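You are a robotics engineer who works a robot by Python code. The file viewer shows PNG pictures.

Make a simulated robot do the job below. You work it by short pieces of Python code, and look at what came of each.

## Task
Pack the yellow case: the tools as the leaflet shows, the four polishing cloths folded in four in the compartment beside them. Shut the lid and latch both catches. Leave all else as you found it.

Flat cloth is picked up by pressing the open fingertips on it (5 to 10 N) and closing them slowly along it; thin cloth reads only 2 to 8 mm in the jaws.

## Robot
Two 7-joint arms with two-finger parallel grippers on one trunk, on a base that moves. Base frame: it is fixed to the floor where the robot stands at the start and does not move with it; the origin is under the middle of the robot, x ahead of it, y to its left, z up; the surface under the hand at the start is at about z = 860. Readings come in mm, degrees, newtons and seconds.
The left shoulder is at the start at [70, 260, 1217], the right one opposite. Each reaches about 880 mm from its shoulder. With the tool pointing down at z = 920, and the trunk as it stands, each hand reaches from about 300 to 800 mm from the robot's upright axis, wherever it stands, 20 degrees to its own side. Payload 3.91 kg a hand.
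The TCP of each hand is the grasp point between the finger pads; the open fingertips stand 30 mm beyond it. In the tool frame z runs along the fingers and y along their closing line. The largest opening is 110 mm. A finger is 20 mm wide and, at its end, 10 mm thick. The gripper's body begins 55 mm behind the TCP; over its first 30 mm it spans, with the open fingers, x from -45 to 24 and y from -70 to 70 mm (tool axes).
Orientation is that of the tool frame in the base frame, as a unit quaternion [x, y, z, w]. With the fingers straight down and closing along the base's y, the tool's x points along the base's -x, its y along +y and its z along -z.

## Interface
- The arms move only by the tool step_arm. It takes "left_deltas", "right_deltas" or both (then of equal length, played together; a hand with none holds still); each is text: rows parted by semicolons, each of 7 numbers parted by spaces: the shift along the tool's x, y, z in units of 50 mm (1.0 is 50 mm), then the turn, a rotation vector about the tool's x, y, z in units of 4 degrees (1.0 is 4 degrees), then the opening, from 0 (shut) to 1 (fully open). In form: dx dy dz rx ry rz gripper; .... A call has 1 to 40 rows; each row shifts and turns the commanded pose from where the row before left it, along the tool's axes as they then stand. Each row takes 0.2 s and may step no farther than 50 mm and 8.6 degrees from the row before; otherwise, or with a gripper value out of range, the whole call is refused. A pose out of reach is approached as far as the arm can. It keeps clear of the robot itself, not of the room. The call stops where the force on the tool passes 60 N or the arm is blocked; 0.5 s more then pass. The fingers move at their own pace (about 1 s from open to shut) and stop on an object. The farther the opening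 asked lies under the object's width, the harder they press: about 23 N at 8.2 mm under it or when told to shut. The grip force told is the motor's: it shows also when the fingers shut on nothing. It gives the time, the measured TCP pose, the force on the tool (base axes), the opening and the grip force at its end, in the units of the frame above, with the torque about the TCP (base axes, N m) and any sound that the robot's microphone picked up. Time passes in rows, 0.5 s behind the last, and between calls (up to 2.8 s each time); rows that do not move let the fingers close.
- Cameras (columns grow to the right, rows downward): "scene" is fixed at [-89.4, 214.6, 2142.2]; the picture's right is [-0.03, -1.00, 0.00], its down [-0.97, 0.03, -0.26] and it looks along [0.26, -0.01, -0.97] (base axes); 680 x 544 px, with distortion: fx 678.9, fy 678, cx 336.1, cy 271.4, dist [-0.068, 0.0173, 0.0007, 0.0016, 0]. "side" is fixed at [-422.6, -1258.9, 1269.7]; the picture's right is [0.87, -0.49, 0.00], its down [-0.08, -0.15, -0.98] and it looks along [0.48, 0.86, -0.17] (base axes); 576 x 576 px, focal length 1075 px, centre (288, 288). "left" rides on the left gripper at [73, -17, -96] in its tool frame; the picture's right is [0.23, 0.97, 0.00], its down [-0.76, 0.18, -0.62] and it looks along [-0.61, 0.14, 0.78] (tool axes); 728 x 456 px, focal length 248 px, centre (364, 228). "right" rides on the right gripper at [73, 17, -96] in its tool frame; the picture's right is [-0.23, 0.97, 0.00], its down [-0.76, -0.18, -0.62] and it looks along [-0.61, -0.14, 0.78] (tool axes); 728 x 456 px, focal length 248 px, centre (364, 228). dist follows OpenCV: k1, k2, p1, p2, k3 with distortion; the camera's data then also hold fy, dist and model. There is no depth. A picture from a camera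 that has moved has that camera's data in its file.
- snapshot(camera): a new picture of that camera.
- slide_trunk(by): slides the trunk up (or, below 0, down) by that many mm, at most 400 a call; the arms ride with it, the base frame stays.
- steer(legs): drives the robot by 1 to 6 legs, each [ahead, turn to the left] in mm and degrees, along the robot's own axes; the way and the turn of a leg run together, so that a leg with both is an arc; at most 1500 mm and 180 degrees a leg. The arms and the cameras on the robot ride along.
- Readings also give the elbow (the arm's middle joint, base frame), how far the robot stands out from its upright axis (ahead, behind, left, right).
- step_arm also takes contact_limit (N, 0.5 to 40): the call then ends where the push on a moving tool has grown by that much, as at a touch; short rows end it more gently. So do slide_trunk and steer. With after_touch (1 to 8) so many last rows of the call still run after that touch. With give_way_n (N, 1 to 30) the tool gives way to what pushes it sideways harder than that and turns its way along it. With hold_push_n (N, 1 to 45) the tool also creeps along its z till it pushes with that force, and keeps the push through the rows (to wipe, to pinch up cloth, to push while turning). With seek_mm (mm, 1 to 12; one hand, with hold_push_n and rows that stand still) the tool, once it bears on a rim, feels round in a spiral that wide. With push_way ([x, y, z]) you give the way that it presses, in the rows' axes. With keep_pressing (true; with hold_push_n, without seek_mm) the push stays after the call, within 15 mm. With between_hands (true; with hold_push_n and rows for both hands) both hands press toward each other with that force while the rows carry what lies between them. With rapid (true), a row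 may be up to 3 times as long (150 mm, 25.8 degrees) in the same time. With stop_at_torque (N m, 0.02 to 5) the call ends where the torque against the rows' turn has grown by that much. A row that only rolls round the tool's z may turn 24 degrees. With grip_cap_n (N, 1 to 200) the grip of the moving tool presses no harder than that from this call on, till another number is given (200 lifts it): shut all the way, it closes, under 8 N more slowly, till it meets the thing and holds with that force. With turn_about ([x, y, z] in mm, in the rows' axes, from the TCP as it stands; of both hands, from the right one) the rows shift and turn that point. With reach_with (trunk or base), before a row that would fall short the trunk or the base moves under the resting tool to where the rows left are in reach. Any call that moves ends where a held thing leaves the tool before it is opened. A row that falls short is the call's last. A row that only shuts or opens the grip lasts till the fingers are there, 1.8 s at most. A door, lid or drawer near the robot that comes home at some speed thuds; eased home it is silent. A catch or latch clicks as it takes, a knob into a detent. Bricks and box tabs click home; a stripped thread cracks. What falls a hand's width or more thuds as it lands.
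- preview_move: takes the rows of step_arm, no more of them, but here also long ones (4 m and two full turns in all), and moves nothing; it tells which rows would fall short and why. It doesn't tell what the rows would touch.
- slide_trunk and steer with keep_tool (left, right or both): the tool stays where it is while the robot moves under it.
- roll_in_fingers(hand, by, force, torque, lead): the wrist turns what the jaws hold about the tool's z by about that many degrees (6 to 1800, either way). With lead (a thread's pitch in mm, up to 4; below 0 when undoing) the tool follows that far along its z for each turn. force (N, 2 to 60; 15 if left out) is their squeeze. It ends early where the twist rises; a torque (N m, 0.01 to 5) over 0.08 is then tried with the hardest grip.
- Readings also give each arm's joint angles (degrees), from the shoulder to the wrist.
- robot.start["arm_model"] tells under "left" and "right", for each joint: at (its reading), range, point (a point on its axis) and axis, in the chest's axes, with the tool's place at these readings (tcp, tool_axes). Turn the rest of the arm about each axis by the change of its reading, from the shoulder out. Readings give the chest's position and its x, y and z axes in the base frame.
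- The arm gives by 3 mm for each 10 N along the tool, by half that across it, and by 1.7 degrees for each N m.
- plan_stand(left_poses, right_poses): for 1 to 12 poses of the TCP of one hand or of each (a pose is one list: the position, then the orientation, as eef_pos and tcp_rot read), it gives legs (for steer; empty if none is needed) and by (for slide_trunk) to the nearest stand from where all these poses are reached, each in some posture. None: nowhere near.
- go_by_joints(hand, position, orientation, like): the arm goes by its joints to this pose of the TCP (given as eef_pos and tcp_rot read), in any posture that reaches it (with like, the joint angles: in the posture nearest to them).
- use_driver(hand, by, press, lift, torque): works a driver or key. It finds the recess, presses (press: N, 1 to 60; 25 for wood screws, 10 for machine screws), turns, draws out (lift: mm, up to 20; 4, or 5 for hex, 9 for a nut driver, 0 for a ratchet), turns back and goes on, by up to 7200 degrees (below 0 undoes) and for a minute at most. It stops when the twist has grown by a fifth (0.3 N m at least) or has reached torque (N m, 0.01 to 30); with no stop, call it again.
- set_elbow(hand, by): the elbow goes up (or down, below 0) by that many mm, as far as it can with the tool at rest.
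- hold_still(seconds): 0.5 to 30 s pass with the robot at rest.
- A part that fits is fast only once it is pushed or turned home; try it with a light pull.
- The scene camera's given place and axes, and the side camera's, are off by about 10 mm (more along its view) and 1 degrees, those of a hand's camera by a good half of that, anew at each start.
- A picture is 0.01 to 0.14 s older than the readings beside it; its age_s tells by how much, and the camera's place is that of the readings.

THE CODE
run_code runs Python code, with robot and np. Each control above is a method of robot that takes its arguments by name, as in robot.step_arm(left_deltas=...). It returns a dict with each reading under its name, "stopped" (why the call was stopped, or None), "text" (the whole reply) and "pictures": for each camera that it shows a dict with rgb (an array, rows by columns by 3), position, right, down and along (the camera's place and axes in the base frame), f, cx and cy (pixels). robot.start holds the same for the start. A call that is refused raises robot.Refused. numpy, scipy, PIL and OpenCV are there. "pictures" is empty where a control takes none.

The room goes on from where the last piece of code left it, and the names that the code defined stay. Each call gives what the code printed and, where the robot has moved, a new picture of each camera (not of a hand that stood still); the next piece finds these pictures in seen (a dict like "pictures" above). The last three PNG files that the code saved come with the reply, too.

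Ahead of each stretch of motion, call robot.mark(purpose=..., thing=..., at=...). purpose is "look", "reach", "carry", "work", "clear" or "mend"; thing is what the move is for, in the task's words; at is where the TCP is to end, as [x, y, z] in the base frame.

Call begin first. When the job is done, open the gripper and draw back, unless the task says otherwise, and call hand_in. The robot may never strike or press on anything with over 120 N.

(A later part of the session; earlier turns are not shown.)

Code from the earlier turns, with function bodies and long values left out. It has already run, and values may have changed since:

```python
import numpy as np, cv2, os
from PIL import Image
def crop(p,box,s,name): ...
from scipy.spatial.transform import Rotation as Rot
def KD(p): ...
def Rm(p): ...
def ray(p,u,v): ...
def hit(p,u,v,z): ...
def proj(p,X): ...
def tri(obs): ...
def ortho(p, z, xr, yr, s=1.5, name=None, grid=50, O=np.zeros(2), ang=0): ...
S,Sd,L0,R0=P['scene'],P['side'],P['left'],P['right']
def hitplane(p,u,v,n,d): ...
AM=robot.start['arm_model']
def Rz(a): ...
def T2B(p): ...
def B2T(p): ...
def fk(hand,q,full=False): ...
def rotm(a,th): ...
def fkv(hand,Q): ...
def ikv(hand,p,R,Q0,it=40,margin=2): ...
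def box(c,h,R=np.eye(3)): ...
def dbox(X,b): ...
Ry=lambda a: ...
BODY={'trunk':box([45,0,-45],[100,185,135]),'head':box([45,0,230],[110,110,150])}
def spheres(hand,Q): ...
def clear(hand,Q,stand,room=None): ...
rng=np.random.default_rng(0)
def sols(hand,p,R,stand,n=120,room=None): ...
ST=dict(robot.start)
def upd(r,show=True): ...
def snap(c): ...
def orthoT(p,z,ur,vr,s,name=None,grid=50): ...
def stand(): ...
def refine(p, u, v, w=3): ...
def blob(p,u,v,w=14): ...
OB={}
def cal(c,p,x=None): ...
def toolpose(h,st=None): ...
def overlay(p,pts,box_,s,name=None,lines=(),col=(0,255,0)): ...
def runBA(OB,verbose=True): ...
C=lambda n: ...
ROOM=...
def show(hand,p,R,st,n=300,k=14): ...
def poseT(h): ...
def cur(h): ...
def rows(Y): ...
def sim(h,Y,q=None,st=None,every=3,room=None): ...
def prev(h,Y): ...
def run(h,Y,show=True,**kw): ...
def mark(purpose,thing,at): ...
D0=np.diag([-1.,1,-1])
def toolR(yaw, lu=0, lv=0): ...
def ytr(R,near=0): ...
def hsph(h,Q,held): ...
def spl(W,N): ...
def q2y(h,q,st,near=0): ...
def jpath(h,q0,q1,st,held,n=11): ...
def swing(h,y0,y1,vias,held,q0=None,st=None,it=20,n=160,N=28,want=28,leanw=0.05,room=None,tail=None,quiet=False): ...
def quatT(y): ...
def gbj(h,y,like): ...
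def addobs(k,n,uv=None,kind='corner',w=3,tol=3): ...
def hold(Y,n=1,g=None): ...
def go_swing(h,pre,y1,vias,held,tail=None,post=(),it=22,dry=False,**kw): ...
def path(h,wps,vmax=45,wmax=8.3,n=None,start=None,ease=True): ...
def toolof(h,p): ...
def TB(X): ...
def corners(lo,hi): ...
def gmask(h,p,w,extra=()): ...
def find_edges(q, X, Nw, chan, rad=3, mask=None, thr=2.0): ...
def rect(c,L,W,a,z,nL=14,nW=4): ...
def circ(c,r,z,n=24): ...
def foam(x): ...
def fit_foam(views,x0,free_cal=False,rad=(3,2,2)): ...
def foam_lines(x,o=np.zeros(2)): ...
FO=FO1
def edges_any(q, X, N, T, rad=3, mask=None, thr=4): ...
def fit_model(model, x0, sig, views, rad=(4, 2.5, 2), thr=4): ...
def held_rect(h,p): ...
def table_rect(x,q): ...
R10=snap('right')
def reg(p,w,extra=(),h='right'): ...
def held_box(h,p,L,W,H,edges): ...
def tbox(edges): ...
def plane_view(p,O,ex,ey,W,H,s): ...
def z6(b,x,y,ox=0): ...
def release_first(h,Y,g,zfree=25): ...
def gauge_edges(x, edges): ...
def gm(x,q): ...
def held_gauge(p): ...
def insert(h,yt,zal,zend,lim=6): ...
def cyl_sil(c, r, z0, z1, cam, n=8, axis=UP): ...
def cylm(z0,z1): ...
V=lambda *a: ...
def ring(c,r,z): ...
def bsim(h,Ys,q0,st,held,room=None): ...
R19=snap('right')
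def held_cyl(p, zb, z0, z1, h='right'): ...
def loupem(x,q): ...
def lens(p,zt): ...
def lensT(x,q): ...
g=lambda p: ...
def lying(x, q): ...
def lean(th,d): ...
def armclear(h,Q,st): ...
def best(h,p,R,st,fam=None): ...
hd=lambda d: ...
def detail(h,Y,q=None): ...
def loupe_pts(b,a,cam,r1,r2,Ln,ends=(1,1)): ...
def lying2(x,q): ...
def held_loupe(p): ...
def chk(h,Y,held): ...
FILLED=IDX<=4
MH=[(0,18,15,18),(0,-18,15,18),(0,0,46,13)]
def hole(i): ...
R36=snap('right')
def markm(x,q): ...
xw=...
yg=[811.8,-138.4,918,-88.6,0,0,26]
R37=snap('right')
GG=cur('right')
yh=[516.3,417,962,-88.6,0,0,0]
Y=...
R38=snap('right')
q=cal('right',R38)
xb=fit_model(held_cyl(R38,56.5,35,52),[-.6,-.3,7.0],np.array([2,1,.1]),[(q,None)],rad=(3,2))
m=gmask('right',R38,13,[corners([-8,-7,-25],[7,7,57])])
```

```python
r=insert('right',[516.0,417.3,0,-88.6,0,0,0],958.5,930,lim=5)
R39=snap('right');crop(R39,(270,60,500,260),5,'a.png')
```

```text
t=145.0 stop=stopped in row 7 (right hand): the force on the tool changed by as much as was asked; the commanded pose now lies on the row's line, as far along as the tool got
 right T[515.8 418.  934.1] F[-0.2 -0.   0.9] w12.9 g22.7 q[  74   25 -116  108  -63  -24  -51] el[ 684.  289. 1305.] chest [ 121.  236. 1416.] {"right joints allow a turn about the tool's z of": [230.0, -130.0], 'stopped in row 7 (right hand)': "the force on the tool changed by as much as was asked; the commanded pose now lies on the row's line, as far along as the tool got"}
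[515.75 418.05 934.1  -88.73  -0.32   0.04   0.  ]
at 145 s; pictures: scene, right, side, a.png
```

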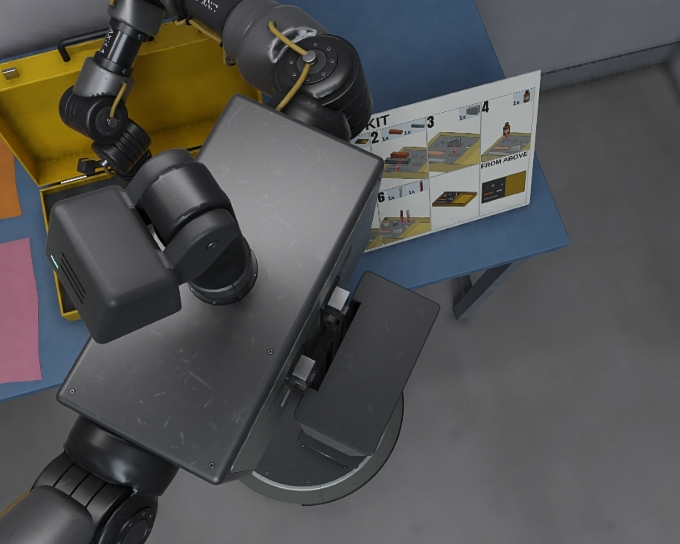

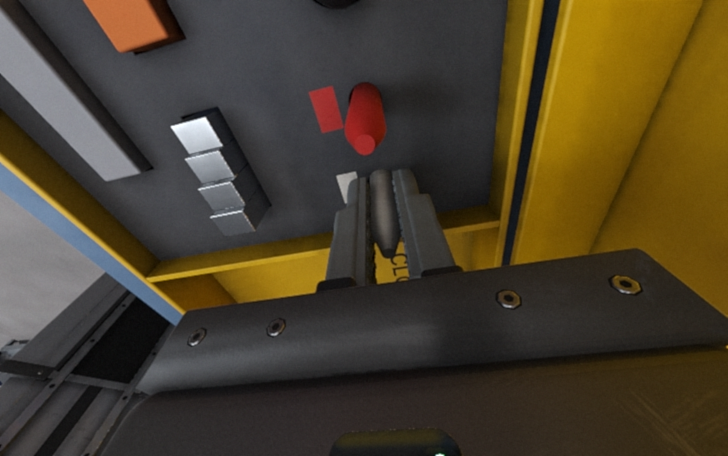

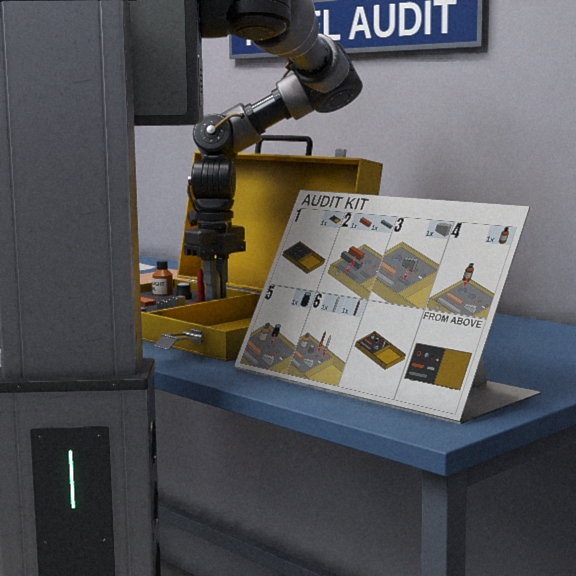

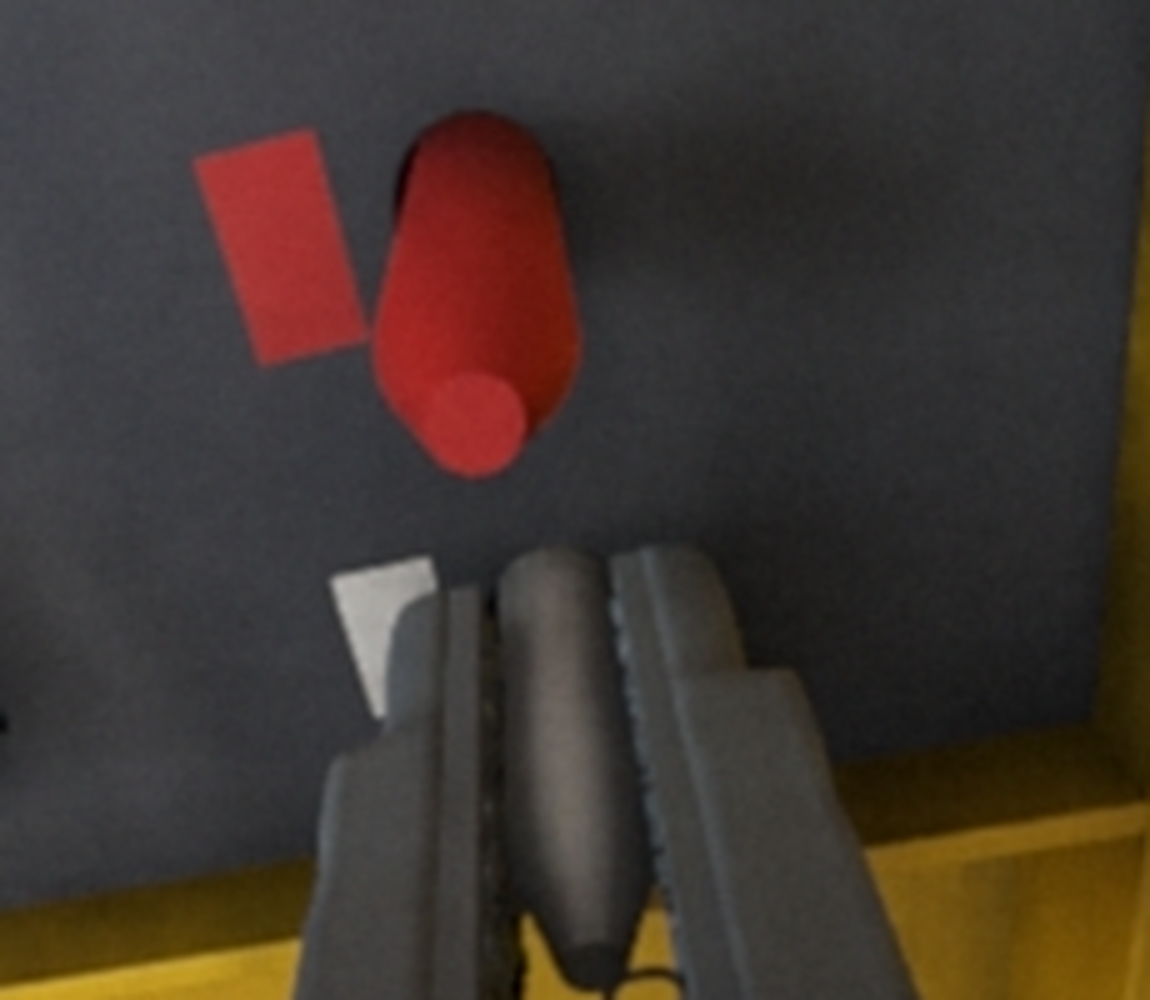

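```python
FILLED[:]=True
ROOM['white_in']=box([515.8,416.6,917],[7,7,40])
a=orthoT(C('R3'),862,(150,950),(620,1400),1.1,None,100);b=orthoT(C('L3'),862,(150,950),(620,1400),1.1,None,100)
Image.fromarray(np.hstack([a,b])).save('a.png')
addobs('W1','R3',(444,210));addobs('W1','R2',(454,238));addobs('W4','R3',(501,257))
print('W1',B2T(hit(C('R3'),*OB['W1']['R3'],862)).round(),'W4',B2T(hit(C('R3'),*OB['W4']['R3'],862)).round())
print('W3',B2T(hit(C('Sd'),60+160/4,120+542/4,862)).round())
a=orthoT(C('S0'),912,(250,650),(130,680),2,None,50);b=orthoT(C('R4'),912,(250,650),(130,680),2,None,50)
Image.fromarray(np.vstack([a,b])).save('b.png')
# mast corners from the scene picture at the start
for uv in[(421,434),(570,433),(575,513),(425,513)]: print('mast',hit(cal('scene',S),*uv,1296).round())
```

```text
W1 [ 540. 1030.  862.] W4 [ 546. 1312.  862.]
W3 [ 874. 1373.  862.]
mast [ -63.   90. 1296.]
mast [ -65.  -92. 1296.]
mast [-158.  -90. 1296.]
mast [-154.   89. 1296.]
at 145 s; pictures: a.png, b.png
```

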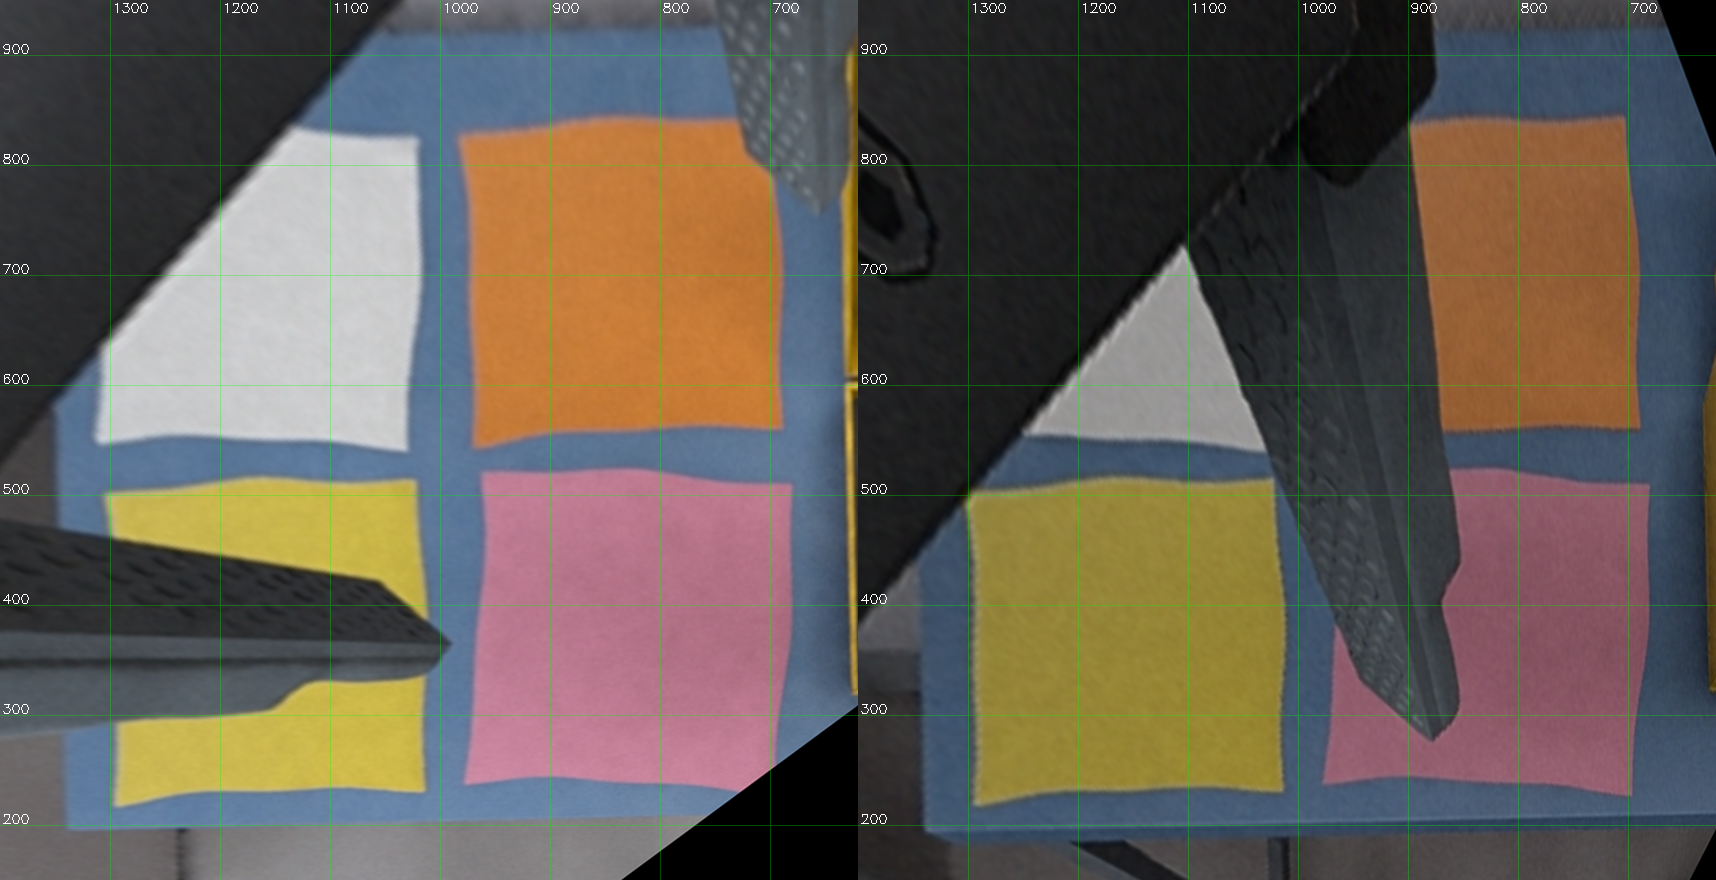

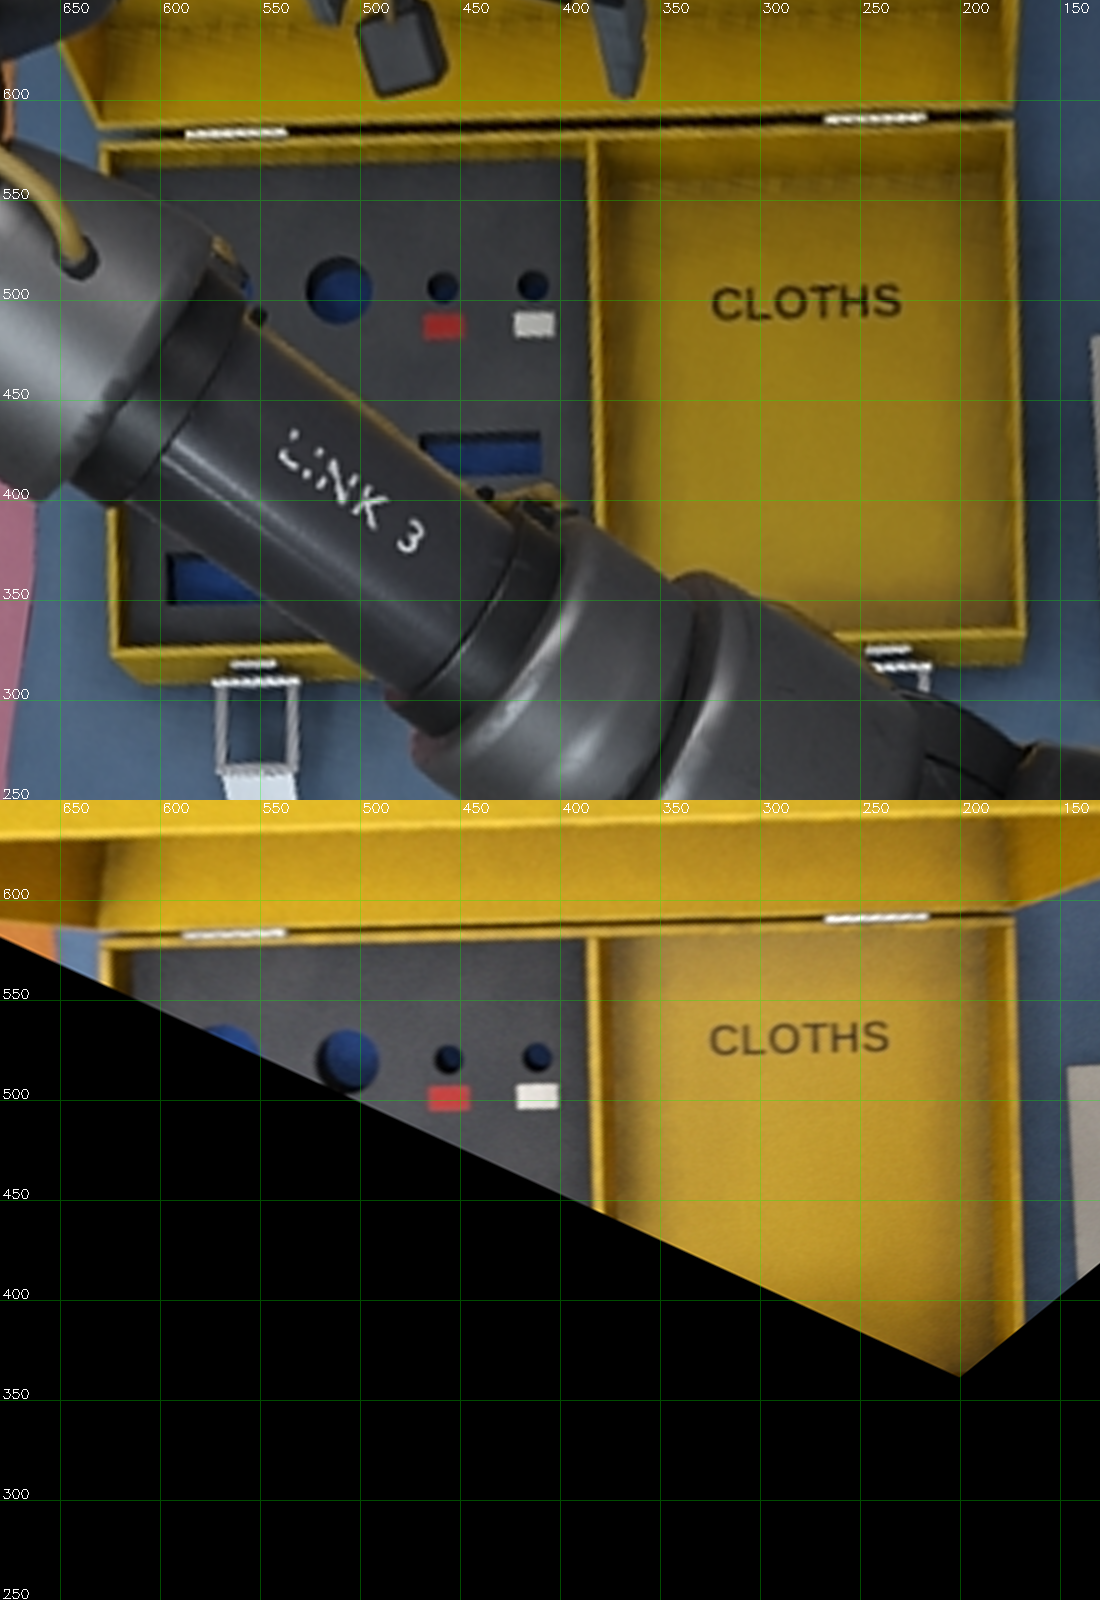

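```python
import inspect
print(cur('right'),cur('left'),stand())
print(ST.keys())
```

```text
[515.75445693 418.0454403  934.1        -88.72506136  -0.32204035   0.03590938   0.        ] [  -9.80555793  854.76227165 1306.4          49.34263705    0.            0.          110.        ] [np.float64(121.21577007703965), np.float64(235.67583050586722), np.float64(49.37088827323685), np.float64(1416.4999999999998)]
dict_keys(['stopped', 'text', 'clock', 'left_eef_pos', 'left_tcp_rot', 'left_ft_force', 'left_moment', 'left_grip_width', 'left_gripper_force', 'left_joint angles', 'left_elbow', 'right_eef_pos', 'right_tcp_rot', 'right_ft_force', 'right_moment', 'right_grip_width', 'right_gripper_force', 'right_joint angles', 'right_elbow', 'trunk travel left (down, up)', 'robot x, y, heading', 'stands out', 'chest position', 'chest axes', 'pictures', 'arm_model', "right joints allow a turn about the tool's z of", 'stopped in row 5 (right hand)', 'stopped in row 6 (right hand)', 'stopped in row 7 (right hand)', 'left_mean force', 'right_mean force', 'stopped in row 4 (right hand)'])
at 145 s; pictures: none, as the robot has not moved
```

```python
ps={c:snap(c) for c in ['scene','side','left','right']}
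crop(ps['scene'],(0,0,680,544),1.6,'a.png');crop(ps['left'],(0,0,728,456),2,'b.png');crop(ps['side'],(0,0,576,576),1.6,'c.png')
print(robot.start['arm_model'])
```

```text
{'left': {'at': [-14.8, 123.94, 13.54, 117.22, -70.3, 26.88, 130.5], 'range': [[-66.0, 170.0], [-23.0, 147.0], [-147.0, 147.0], [2.0, 144.0], [-84.0, 84.0], [-115.0, 115.0], [-172.0, 172.0]], 'point': [[69.8, 187.4, 0.1], [69.8, 259.8, 0.2], [86.0, 354.0, 61.5], [154.5, 569.6, 202.6], [361.5, 475.6, 146.8], [384.3, 502.3, 77.7], [384.3, 502.3, 22.7]], 'axis': [[0.0, -1.0, -0.0003], [0.9669, 0.0001, -0.2553], [-0.1426, -0.8295, -0.5401], [0.0203, 0.5431, -0.8394], [-0.5794, -0.6778, -0.4526], [-0.7602, 0.6497, 0.0004], [-0.0001, -0.0007, 1.0]], 'slides': [False, False, False, False, False, False, False], 'tcp': [384.3, 502.4, -112.3], 'tool_axes': [[-1.0, 0.0003, -0.0001], [0.0003, 1.0, 0.0007], [0.0001, 0.0007, -1.0]]}, 'right': {'at': [132.81, -17.43, -128.26, 74.17, -47.37, 52.28, -172.14], 'range': [[-66.0, 170.0], [-23.0, 147.0], [-147.0, 147.0], [2.0, 144.0], [-84.0, 84.0], [-115.0, 115.0], [-172.0, 172.0]], 'point': [[69.8, -188.1, 0.0], [69.8, -260.5, 0.0], [149.3, -226.5, 73.6], [342.3, -124.0, 226.4], [460.9, 64.9, 154.9], [521.6, 73.3, 107.5], [521.7, 73.3, 52.5]], 'axis': [[0.0, -1.0, -0.0003], [0.6797, 0.0002, -0.7335], [0.6998, 0.2994, 0.6486], [-0.6698, 0.5906, 0.4501], [0.6055, 0.0836, 0.7914], [-0.1374, 0.9905, 0.0004], [0.0005, 0.0005, -1.0]], 'slides': [False, False, False, False, False, False, False], 'tcp': [521.7, 73.4, -82.5], 'tool_axes': [[-1.0, -0.0006, -0.0005], [-0.0006, 1.0, 0.0005], [0.0005, 0.0005, -1.0]]}}
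at 145 s; pictures: a.png, b.png, c.png
```

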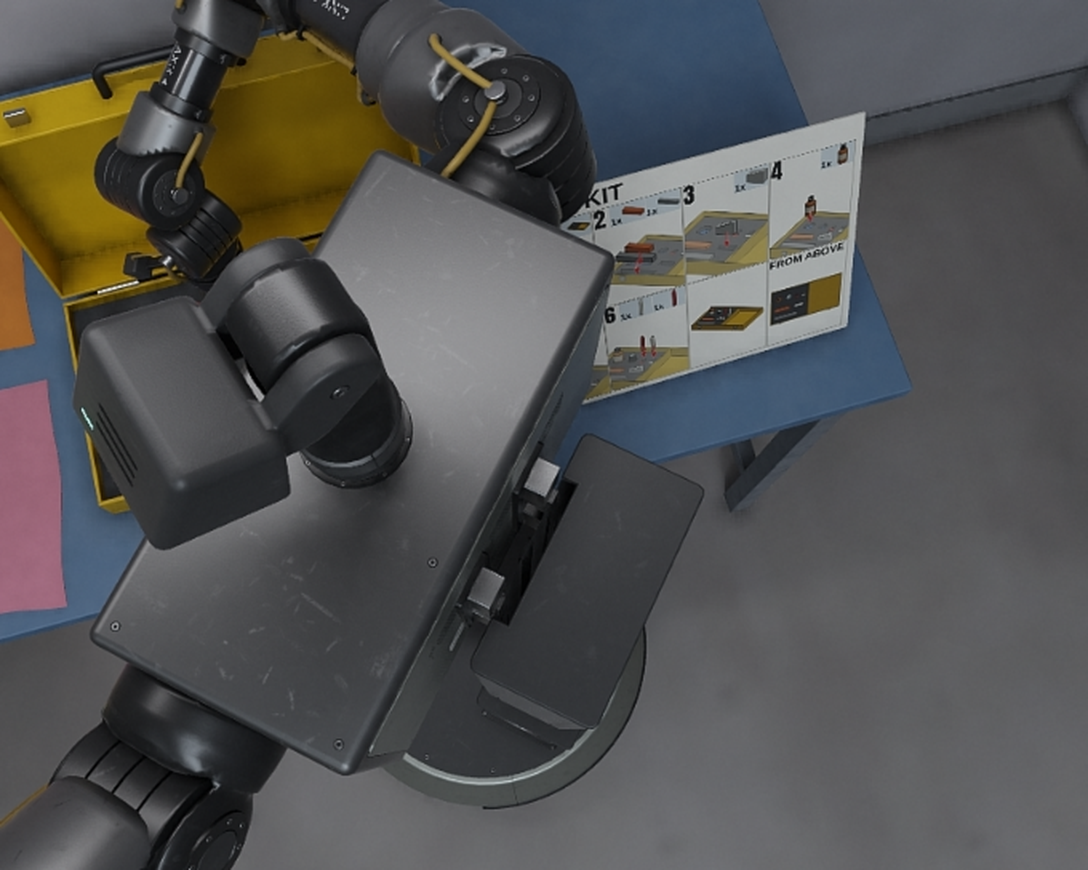

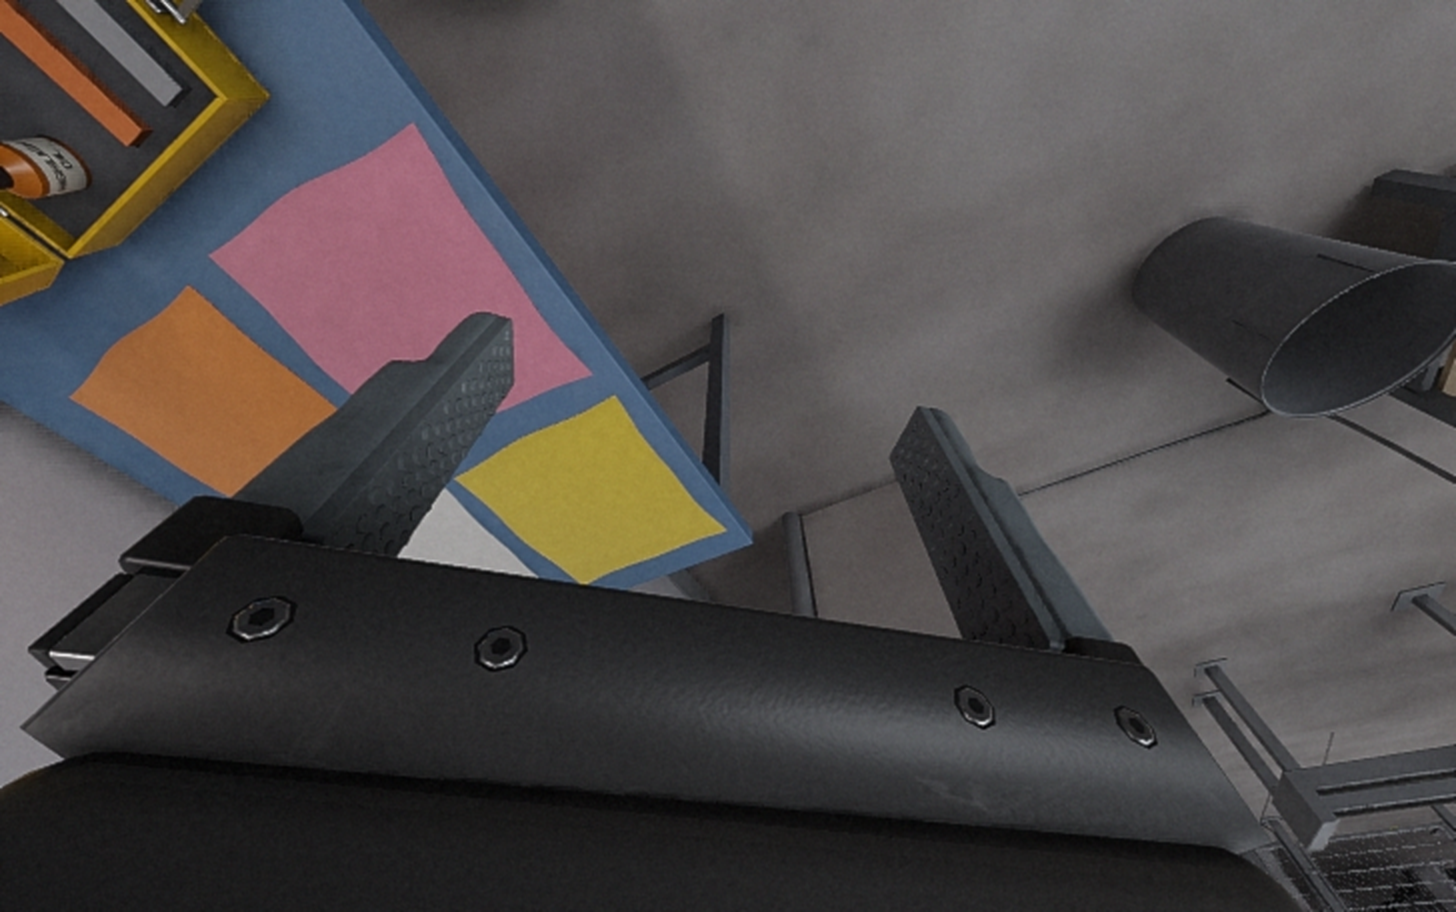

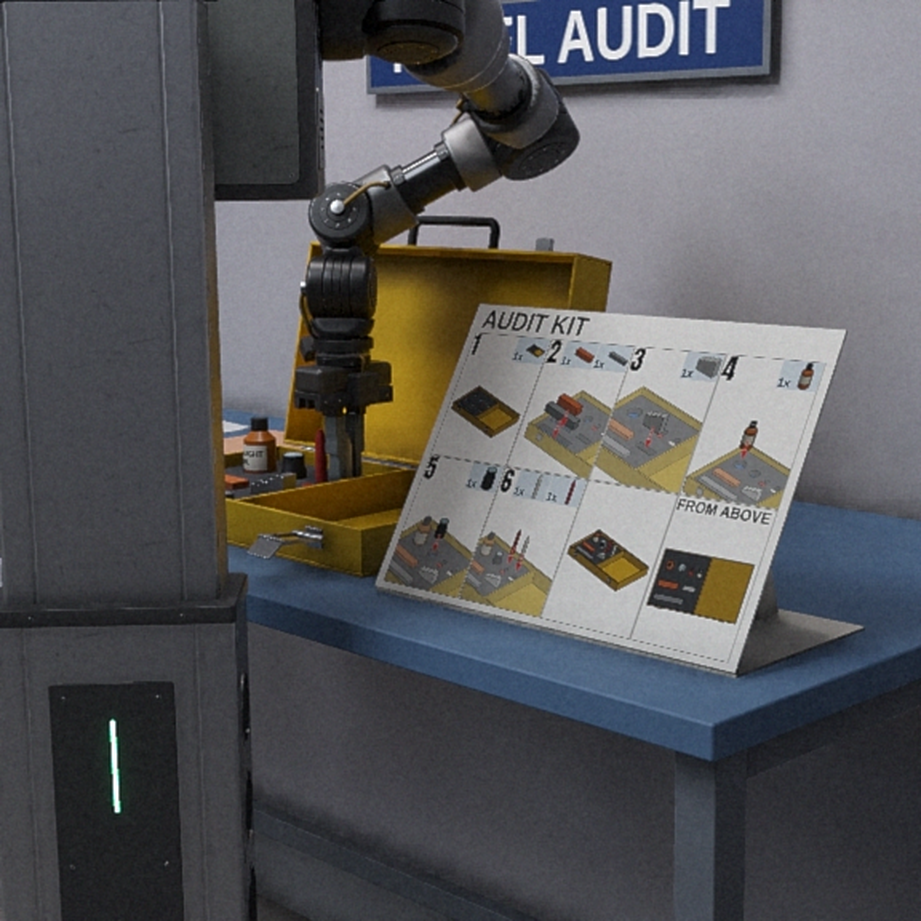

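```python
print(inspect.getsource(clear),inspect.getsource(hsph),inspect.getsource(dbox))
ROOM['wall']=box([1055,700,1200],[100,2000,1200],Rz(1.37))
ROOM['table']=box([566,495,840],[358,846,21],Rz(1.37))
def pairY(S):
    # S[...,8]=cu,cv,z,ang(right->left),dist,tilt(fingers toward pair's forward),splay,open
    S=np.asarray(S,float);sh=S.shape[:-1];S=S.reshape(-1,8);a=np.radians(S[:,3]);e=np.stack([np.cos(a),np.sin(a),0*a],1);f=np.stack([np.sin(a),-np.cos(a),0*a],1);out=[]
    for sg,yaw in((1,S[:,3]-180),(-1,S[:,3])):
        R=(Rot.from_rotvec(-e*np.radians(S[:,5:6]))*Rot.from_rotvec(-sg*f*np.radians(S[:,6:7]))).as_matrix()@toolR(yaw)
        d=R[:,:,2];an=np.degrees(np.arccos(np.clip(-d[:,2],-1,1)));n=np.maximum(np.hypot(d[:,0],d[:,1]),1e-12);l=d[:,:2]/n[:,None]*an[:,None]
        M=Rot.from_rotvec(np.radians(np.c_[l[:,1],-l[:,0],0*an])).as_matrix().transpose(0,2,1)@R@D0;y=np.degrees(np.arctan2(M[:,1,0],M[:,0,0]));y+=360*np.round((yaw-y)/360)
        tip=S[:,:3]+sg*e*S[:,4:5]/2   # the pair state gives the fingertips' place
        out.append(np.c_[tip-30*d,y,l,S[:,7]].reshape(sh+(7,)))
    return out
print(np.round(pairY([400,800,862,90,113,0,10,60]),1));print(np.round(pairY([400,800,862,180,255,20,0,60]),1))
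```

```text
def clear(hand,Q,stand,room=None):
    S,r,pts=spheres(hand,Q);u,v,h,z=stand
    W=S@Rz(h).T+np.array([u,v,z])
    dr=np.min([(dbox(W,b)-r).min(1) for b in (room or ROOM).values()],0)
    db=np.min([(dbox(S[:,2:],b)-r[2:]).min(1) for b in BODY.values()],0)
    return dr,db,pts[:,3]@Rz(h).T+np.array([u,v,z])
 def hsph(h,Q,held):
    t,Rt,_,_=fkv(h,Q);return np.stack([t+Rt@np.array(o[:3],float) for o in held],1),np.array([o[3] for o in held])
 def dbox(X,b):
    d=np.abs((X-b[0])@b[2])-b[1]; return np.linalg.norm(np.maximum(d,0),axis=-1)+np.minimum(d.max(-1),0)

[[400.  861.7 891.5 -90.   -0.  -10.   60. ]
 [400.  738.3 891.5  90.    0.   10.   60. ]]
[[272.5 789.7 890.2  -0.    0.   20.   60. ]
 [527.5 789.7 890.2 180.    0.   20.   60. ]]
at 145 s; pictures: none, as the robot has not moved
```

```python
import time
CL={'pink':((239,836),(523,822)),'orange':((559,829),(842,843)),'yellow':((232,1154),(515,1161)),'white':((553,1171),(835,1162))}
def dens(K,step=55,astep=14):
    K=np.array(K,float);out=[K[0]]
    for a,b in zip(K[:-1],K[1:]):
        n=int(np.ceil(max(np.linalg.norm(b[:3]-a[:3])/step,np.abs(b-a)[[3,5,6]].max()/astep,1)));out+=list(a+np.outer(np.arange(1,n+1)/n,b-a))
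    return np.array(out)
def seqA(name,sgn,xf=80,splay=6,tilt=18,ztop=1070):
    n,f=map(np.array,CL[name]);c=(n+f)/2;ang=np.degrees(np.arctan2(*(n-f)[::-1]))%360;d=np.linalg.norm(n-f)-28;w=hd(ang-90)*sgn
    s=lambda x,z,a=ang,dd=d,t=0,sp=0:[*(c+w*x),z,a,dd,t,sp,60]
    return dens([s(0,930),s(0,862),s(xf-150,990),s(xf,870,t=-sgn*tilt),s(xf+10,920,t=-sgn*tilt/2),s(xf-36,905,ang-90,113,0,splay),s(xf-36,864,ang-90,113,0,splay),s(xf-36,ztop,ang-90,113,0,splay)])
def armstate(h,Q,st):
    # st: (n,4)
    S,r,pts=spheres(h,Q);a=np.radians(st[:,2])[:,None];W=np.stack([np.cos(a)*S[...,0]-np.sin(a)*S[...,1]+st[:,:1],np.sin(a)*S[...,0]+np.cos(a)*S[...,1]+st[:,1:2],S[...,2]+st[:,3:]],-1)
    D=np.stack([(dbox(W,b)-r).min(1) for b in ROOM.values()],1)
    db=np.min([(dbox(S[:,2:],b)-r[2:]).min(1) for b in BODY.values()],0);rg=np.array(AM[h]['range'])
    return S,r,D,db,(np.minimum(Q-rg[:,0],rg[:,1]-Q)+[0,0,7,0,0,0,0])
def ik_st(h,y,st,Q,it=4):
    Rh=Rot.from_euler('z',-st[:,2:3],degrees=True).as_matrix();y=np.broadcast_to(y,(len(Q),7))
    return ikv(h,np.einsum('nij,nj->ni',Rh,y[:,:3]-st[:,[0,1,3]]),Rh@toolR(y[:,3],y[:,4],y[:,5]),Q,it=it,margin=0)
def mast(st):
    # clearance of the mast to the table's front edge
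    a=np.radians(st[...,2]);o=[]
    for x in(-60,-160):
        for yy in(-105,105):
            u=st[...,0]+x*np.cos(a)-yy*np.sin(a);v=st[...,1]+x*np.sin(a)+yy*np.cos(a);o.append(208-(v-700)*0.0235-u)
    return np.min(o,0)
def sim2(YL,YR,STs,QL,QR,it0=25):
    # YL,YR:(n,N,7) or (N,7); STs:(n,N,4)
    n,N,_=STs.shape;o={k:np.zeros((n,N)) for k in('mgL','mgR','drL','drR','dbL','dbR','aa','whoL','whoR','jL','jR')};o['QL']=np.zeros((n,N,7));o['QR']=np.zeros((n,N,7));Q={'L':QL,'R':QR}
    for i in range(N):
        SS={}
        for k,h,Y in(('L','left',YL),('R','right',YR)):
            Q[k],ok=ik_st(h,Y[...,i,:],STs[:,i],Q[k],it0 if i==0 else 4);S,r,D,db,mg=armstate(h,Q[k],STs[:,i]);SS[k]=S
            o['mg'+k][:,i]=mg.min(1)-20*(~ok);o['j'+k][:,i]=mg.argmin(1)+1;o['dr'+k][:,i]=D.min(1);o['who'+k][:,i]=D.argmin(1);o['db'+k][:,i]=db;o['Q'+k][:,i]=Q[k]
        o['aa'][:,i]=(np.linalg.norm(SS['L'][:,:,None]-SS['R'][:,None],axis=-1)-r[:,None]-r[None]).min((1,2))
    o['mast']=mast(STs);return o
def cost2(o,wm=8,wr=28):
    c=0
    for k in'LR':
        c=c+0.8*np.maximum(0,wm-o['mg'+k]).sum(1)+0.4*np.maximum(0,wr-o['dr'+k]).sum(1)+0.05*np.maximum(0,10-o['db'+k]).sum(1)+0.001*(np.abs(np.diff(o['Q'+k][:,:,:6],axis=1)).max(2)**2).sum(1)-0.1*np.minimum(o['mg'+k].min(1),18)
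    return c+0.2*np.maximum(0,18-o['aa']).sum(1)+0.3*np.maximum(0,25-o['mast']).sum(1)
def rep2(o,i=0,full=False):
    for k in'LR':
        j=o['mg'+k][i].argmin();m=o['dr'+k][i].argmin()
        print(' ',k,'margin %.0f (j%d @%d) room %.0f (%s @%d) body %.0f maxdq %.0f'%(o['mg'+k][i,j],o['j'+k][i,j],j,o['dr'+k][i,m],list(ROOM)[int(o['who'+k][i,m])],m,o['db'+k][i].min(),np.abs(np.diff(o['Q'+k][i],axis=0)).max() if o['aa'].shape[1]>1 else 0),o['Q'+k][i,0].round(),o['Q'+k][i,-1].round())
    print('  arms %.0f @%d mast %.0f'%(o['aa'][i].min(),o['aa'][i].argmin(),o['mast'][i].min()))
    if full:
        for j in range(o['aa'].shape[1]): print(j,o['QL'][i,j].round(),int(o['mgL'][i,j]),int(o['drL'][i,j]),int(o['dbL'][i,j]),'|',o['QR'][i,j].round(),int(o['mgR'][i,j]),int(o['drR'][i,j]),int(o['dbR'][i,j]),'|',int(o['aa'][i,j]))
def cem(f,mu,sd,it=14,n=120,ne=14):
    mu=np.array(mu,float);sd=np.array(sd,float);bst=(1e9,mu)
    for k in range(it):
        X=mu+sd*rng.standard_normal((n,len(mu)));X[0]=bst[1];c=f(X)[0];o=np.argsort(c)
        if c[o[0]]<bst[0]: bst=(c[o[0]],X[o[0]].copy())
        mu=X[o[:ne]].mean(0);sd=0.5*sd+0.5*X[o[:ne]].std(0)
    return bst
def seedq(a,j7): return np.c_[80+0*a,10+30*a,-115+30*a,100+0*a,-65+0*a,-15+0*a,j7+0*a]
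def mkf(S):
    YL,YR=pairY(S)
    def f(X):
        STs=np.repeat(X[:,None,:4],len(S),1);o=sim2(YL,YR,STs,seedq(X[:,4],140),seedq(X[:,5],50));return cost2(o),o
    return f
t0=time.time()
for name,sgn,mu in(('pink',1,[0,520,40,1330]),('pink',-1,[0,520,40,1330]),('orange',1,[130,520,35,1350]),('yellow',-1,[60,750,50,1330]),('white',-1,[130,800,45,1330])):
    S=seqA(name,sgn);f=mkf(S);c,x=cem(f,mu+[0,0],[60,80,12,50,.6,.6],it=10,n=80,ne=10);print(name,sgn,len(S),'cost %.1f'%c,x.round(1),time.time()-t0);rep2(f(x[None])[1])
```

```text
pink 1 23 cost 6.7 [  35.   550.3   52.4 1325.9   -0.2   -0.8] 2.966517925262451
  L margin 6 (j7 @5) room 62 (table @9) body -1 maxdq 16 [  88.   -4. -111.  112.  -71.   -9.  149.] [ 110.   -9. -117.   79.  -60.   30.   35.]
  R margin 7 (j5 @22) room 59 (lid @18) body 15 maxdq 27 [ 100.   22. -131.  102.  -51.    2.   43.] [ 104.   19. -100.  127.  -77.    2.  163.]
  arms 26 @18 mast 133
pink -1 23 cost 3.9 [  47.   452.4   48.  1366.3   -0.3   -1. ] 5.991743564605713
  L margin 8 (j5 @9) room 54 (case @9) body -3 maxdq 22 [  88.   11. -120.  109.  -62.  -11.  134.] [ 108.   -1. -121.   88.  -55.   23.   40.]
  R margin 12 (j5 @22) room 21 (case @9) body 9 maxdq 19 [  93.    0. -133.   70.  -49.   16.   36.] [ 101.   11. -104.  120.  -72.   -3.  159.]
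  arms 35 @18 mast 132
orange 1 23 cost 119.0 [ 174.7  672.1   28.9 1334.4    0.     0.2] 9.030124187469482
  L margin 3 (j5 @5) room 50 (lid @5) body -9 maxdq 16 [  84.   -9. -106.   88.  -75.   -5.  162.] [ 106.   -8. -120.   65.  -62.   32.   50.]
  R margin -13 (j3 @8) room 15 (wall @5) body 5 maxdq 32 [  89.    4. -123.   48.  -64.   20.  -15.] [ 102.   20. -103.  100.  -73.    8.  106.]
  arms 36 @22 mast 39
yellow -1 23 cost 0.7 [  66.1  726.4   55.5 1324.2   -0.4   -1.1] 11.965494155883789
  L margin 10 (j5 @9) room 62 (table @9) body 1 maxdq 22 [  94.   10. -118.  106.  -62.   -3.  129.] [ 112.   -4. -123.   80.  -56.   32.   33.]
  R margin 13 (j5 @22) room 62 (table @9) body 10 maxdq 20 [  97.    2. -134.   70.  -50.   21.   37.] [ 107.   13. -104.  118.  -71.    4.  159.]
  arms 30 @18 mast 91
white -1 23 cost 94.9 [ 179.5  903.6   30.4 1263.5   -0.3   -0.1] 14.972393035888672
  L margin 1 (j2 @9) room 62 (table @9) body -15 maxdq 19 [  97.    4. -109.  100.  -71.    4.  153.] [ 116.   -9. -124.   65.  -59.   43.   47.]
  R margin -13 (j3 @3) room 17 (wall @6) body 0 maxdq 20 [  92.  -13. -139.   25.  -66.   45.  -11.] [ 111.   20. -103.  103.  -74.   16.  116.]
  arms 36 @17 mast 25
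at 145 s; pictures: none, as the robot has not moved
```

```python
for name,sgn,mu in(('orange',1,[150,640,35,1300]),('white',-1,[130,900,40,1280])):
    S=seqA(name,sgn,xf=60 if name=='orange' else 80);f=mkf(S);c,x=cem(f,mu+[0,0],[40,80,12,60,.8,.8],it=22,n=120,ne=14);print(name,sgn,len(S),'cost %.1f'%c,x.round(1));rep2(f(x[None])[1],full=True)
```

```text
orange 1 23 cost 119.6 [ 189.3  662.8   28.5 1378.     0.1   -0. ]
  L margin 4 (j7 @5) room 32 (lid @5) body -11 maxdq 16 [  79.   -7. -108.   88.  -73.  -10.  160.] [ 102.   -6. -118.   69.  -61.   25.   53.]
  R margin -13 (j3 @8) room 15 (wall @5) body 3 maxdq 35 [  84.    1. -127.   44.  -59.   21.  -13.] [  97.   21. -105.  102.  -71.    2.  107.]
  arms 36 @22 mast 25
0 [  79.   -7. -108.   88.  -73.  -10.  160.] 10 113 9 | [  84.    1. -127.   44.  -59.   21.  -13.] 23 17 26 | 82
1 [  76.   -7. -110.   84.  -70.  -12.  156.] 13 107 7 | [  80.   -2. -130.   37.  -56.   23.  -15.] 20 17 20 | 71
2 [  72.   -8. -113.   79.  -67.  -13.  152.] 14 73 4 | [  74.   -7. -136.   25.  -53.   30.  -16.] 16 17 10 | 52
3 [  76.  -11. -109.   82.  -72.  -12.  159.] 11 82 0 | [  80.    6. -116.   45.  -63.   11.  -20.] 20 16 35 | 92
4 [  79.  -15. -105.   85.  -76.   -9.  164.] 7 55 -5 | [  84.   14. -111.   60.  -67.    6.  -17.] 16 15 50 | 109
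5 [  83.  -19. -101.   85.  -80.   -6.  168.] 3 31 -11 | [  89.   21. -109.   70.  -71.    5.  -14.] 12 14 62 | 119
6 [  79.  -10. -103.   89.  -75.   -9.  163.] 9 72 3 | [  86.    9. -113.   53.  -72.    9.  -18.] 11 16 41 | 102
7 [  76.   -2. -104.   90.  -68.  -10.  155.] 15 116 18 | [  79.  -11. -136.   19.  -71.   32.  -25.] 11 17 3 | 43
8 [  73.    6. -105.   89.  -62.   -9.  145.] 22 97 31 | [  86.  -10. -147.   44.  -49.   39.    6.] -13 60 8 | 70
9 [  70.   12. -105.   85.  -56.   -5.  134.] 28 61 41 | [  84.  -13. -147.   44.  -49.   39.   10.] -13 85 4 | 77
10 [  77.    9. -105.   92.  -66.   -9.  146.] 18 122 38 | [  88.  -12. -147.   44.  -46.   39.   10.] -13 67 5 | 65
11 [  79.    8. -107.   88.  -65.   -5.  130.] 19 121 38 | [  87.  -10. -147.   44.  -46.   38.   18.] -13 55 10 | 80
12 [  80.    7. -110.   83.  -63.   -2.  115.] 20 121 35 | [  85.   -8. -146.   42.  -49.   38.   25.] 8 53 12 | 85
13 [  82.    4. -114.   77.  -61.    2.  100.] 22 120 31 | [  86.    1. -132.   56.  -54.   24.   36.] 21 83 28 | 92
14 [  83.    1. -117.   70.  -59.    6.   85.] 23 119 25 | [  86.    8. -125.   67.  -55.   14.   51.] 28 96 40 | 85
15 [  83.   -3. -121.   64.  -56.   10.   72.] 19 118 18 | [  84.   13. -119.   77.  -56.    5.   65.] 28 79 49 | 69
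16 [  84.   -7. -125.   58.  -53.   15.   59.] 15 117 10 | [  82.   16. -116.   83.  -57.   -2.   81.] 27 63 53 | 52
17 [  83.  -12. -129.   53.  -50.   20.   48.] 11 116 3 | [  81.   17. -113.   88.  -58.   -9.   96.] 26 48 55 | 36
18 [  78.  -14. -133.   44.  -48.   22.   45.] 8 75 -3 | [  76.   16. -115.   83.  -54.  -10.   92.] 29 26 51 | 36
19 [  85.  -11. -128.   54.  -51.   20.   48.] 12 126 4 | [  82.   18. -112.   90.  -59.   -9.   97.] 25 47 56 | 36
20 [  91.   -9. -124.   62.  -55.   20.   50.] 14 170 9 | [  87.   19. -110.   95.  -63.   -6.  101.] 20 46 59 | 36
21 [  96.   -7. -121.   66.  -58.   22.   52.] 16 170 12 | [  92.   20. -107.   99.  -67.   -2.  105.] 16 46 60 | 36
22 [ 102.   -6. -118.   69.  -61.   25.   53.] 17 170 13 | [  97.   21. -105.  102.  -71.    2.  107.] 12 54 61 | 36
white -1 23 cost 84.7 [ 178.   920.4   29.9 1243.8   -0.4   -0.5]
  L margin 0 (j2 @9) room 62 (table @9) body -17 maxdq 19 [ 100.    3. -108.  101.  -71.    6.  156.] [ 117.  -10. -122.   64.  -62.   44.   46.]
  R margin -13 (j3 @4) room 17 (wall @6) body 2 maxdq 16 [  98.   -7. -135.   40.  -63.   39.   -5.] [ 118.   21. -110.  106.  -68.   20.  117.]
  arms 36 @17 mast 27
0 [ 100.    3. -108.  101.  -71.    6.  156.] 12 140 28 | [  98.   -7. -135.   40.  -63.   39.   -5.] 15 17 13 | 79
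1 [  96.    2. -110.   99.  -69.    3.  155.] 14 107 27 | [  94.   -8. -137.   37.  -60.   39.   -4.] 15 17 12 | 75
2 [  92.    1. -112.   97.  -67.    0.  153.] 16 73 27 | [  90.   -9. -139.   33.  -57.   39.   -4.] 13 17 10 | 69
3 [  97.    5. -110.   99.  -69.    4.  152.] 14 115 33 | [  92.  -14. -147.   26.  -58.   50.   -3.] 7 17 2 | 57
4 [ 102.    8. -108.  101.  -71.    8.  151.] 12 158 38 | [ 101.  -12. -147.   41.  -47.   51.   11.] -13 32 5 | 75
5 [ 107.   11. -107.  101.  -73.   13.  148.] 10 200 42 | [ 105.  -14. -147.   41.  -44.   56.   16.] -13 44 1 | 75
6 [ 104.    4. -108.  102.  -74.    8.  155.] 9 167 29 | [ 104.   -8. -146.   46.  -44.   47.   12.] 8 16 11 | 81
7 [ 101.   -5. -110.  100.  -76.    5.  161.] 8 132 14 | [ 104.    3. -136.   62.  -43.   31.   11.] 17 19 32 | 104
8 [  98.  -14. -113.   95.  -78.    3.  166.] 5 97 -1 | [ 102.   13. -134.   74.  -38.   20.   11.] 20 21 49 | 118
9 [  94.  -23. -115.   87.  -81.    1.  168.] 0 61 -17 | [ 100.   21. -134.   82.  -33.   13.    8.] 20 24 64 | 127
10 [  98.  -16. -106.   95.  -80.    5.  168.] 4 122 -5 | [ 107.   16. -135.   81.  -42.   21.   10.] 18 24 55 | 121
11 [  99.  -10. -108.   97.  -76.    2.  152.] 8 121 4 | [ 107.   19. -133.   86.  -46.   16.   24.] 21 46 60 | 121
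12 [  99.   -6. -110.   96.  -71.    1.  134.] 12 121 12 | [ 107.   21. -130.   91.  -49.   12.   38.] 23 75 63 | 116
13 [ 100.   -3. -112.   92.  -67.    3.  115.] 17 120 17 | [ 106.   22. -128.   96.  -52.    9.   53.] 26 109 65 | 101
14 [ 100.   -3. -115.   86.  -62.    7.   97.] 20 119 19 | [ 105.   22. -125.   99.  -55.    7.   69.] 29 119 65 | 85
15 [ 100.   -4. -118.   79.  -59.   13.   79.] 19 118 17 | [ 104.   22. -122.  102.  -57.    5.   84.] 27 118 64 | 68
16 [ 100.   -7. -121.   71.  -56.   21.   63.] 16 117 12 | [ 102.   21. -120.  103.  -58.    3.  100.] 25 117 62 | 52
17 [ 100.  -11. -126.   62.  -54.   30.   48.] 12 116 4 | [ 101.   19. -117.  103.  -59.    2.  115.] 24 116 59 | 36
18 [  95.  -12. -129.   59.  -52.   28.   47.] 10 75 3 | [  96.   18. -119.  100.  -57.   -1.  112.] 27 75 58 | 36
19 [ 101.  -11. -126.   63.  -55.   30.   48.] 12 126 4 | [ 102.   19. -117.  104.  -60.    3.  115.] 24 126 59 | 36
20 [ 106.  -10. -124.   65.  -57.   34.   49.] 13 166 4 | [ 107.   20. -114.  106.  -63.    8.  117.] 21 150 59 | 36
21 [ 112.  -10. -122.   65.  -60.   38.   48.] 13 166 2 | [ 113.   21. -112.  106.  -66.   14.  118.] 18 161 59 | 36
22 [ 117.  -10. -122.   64.  -62.   44.   46.] 12 166 0 | [ 118.   21. -110.  106.  -68.   20.  117.] 15 172 58 | 36
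at 145 s; pictures: none, as the robot has not moved
```

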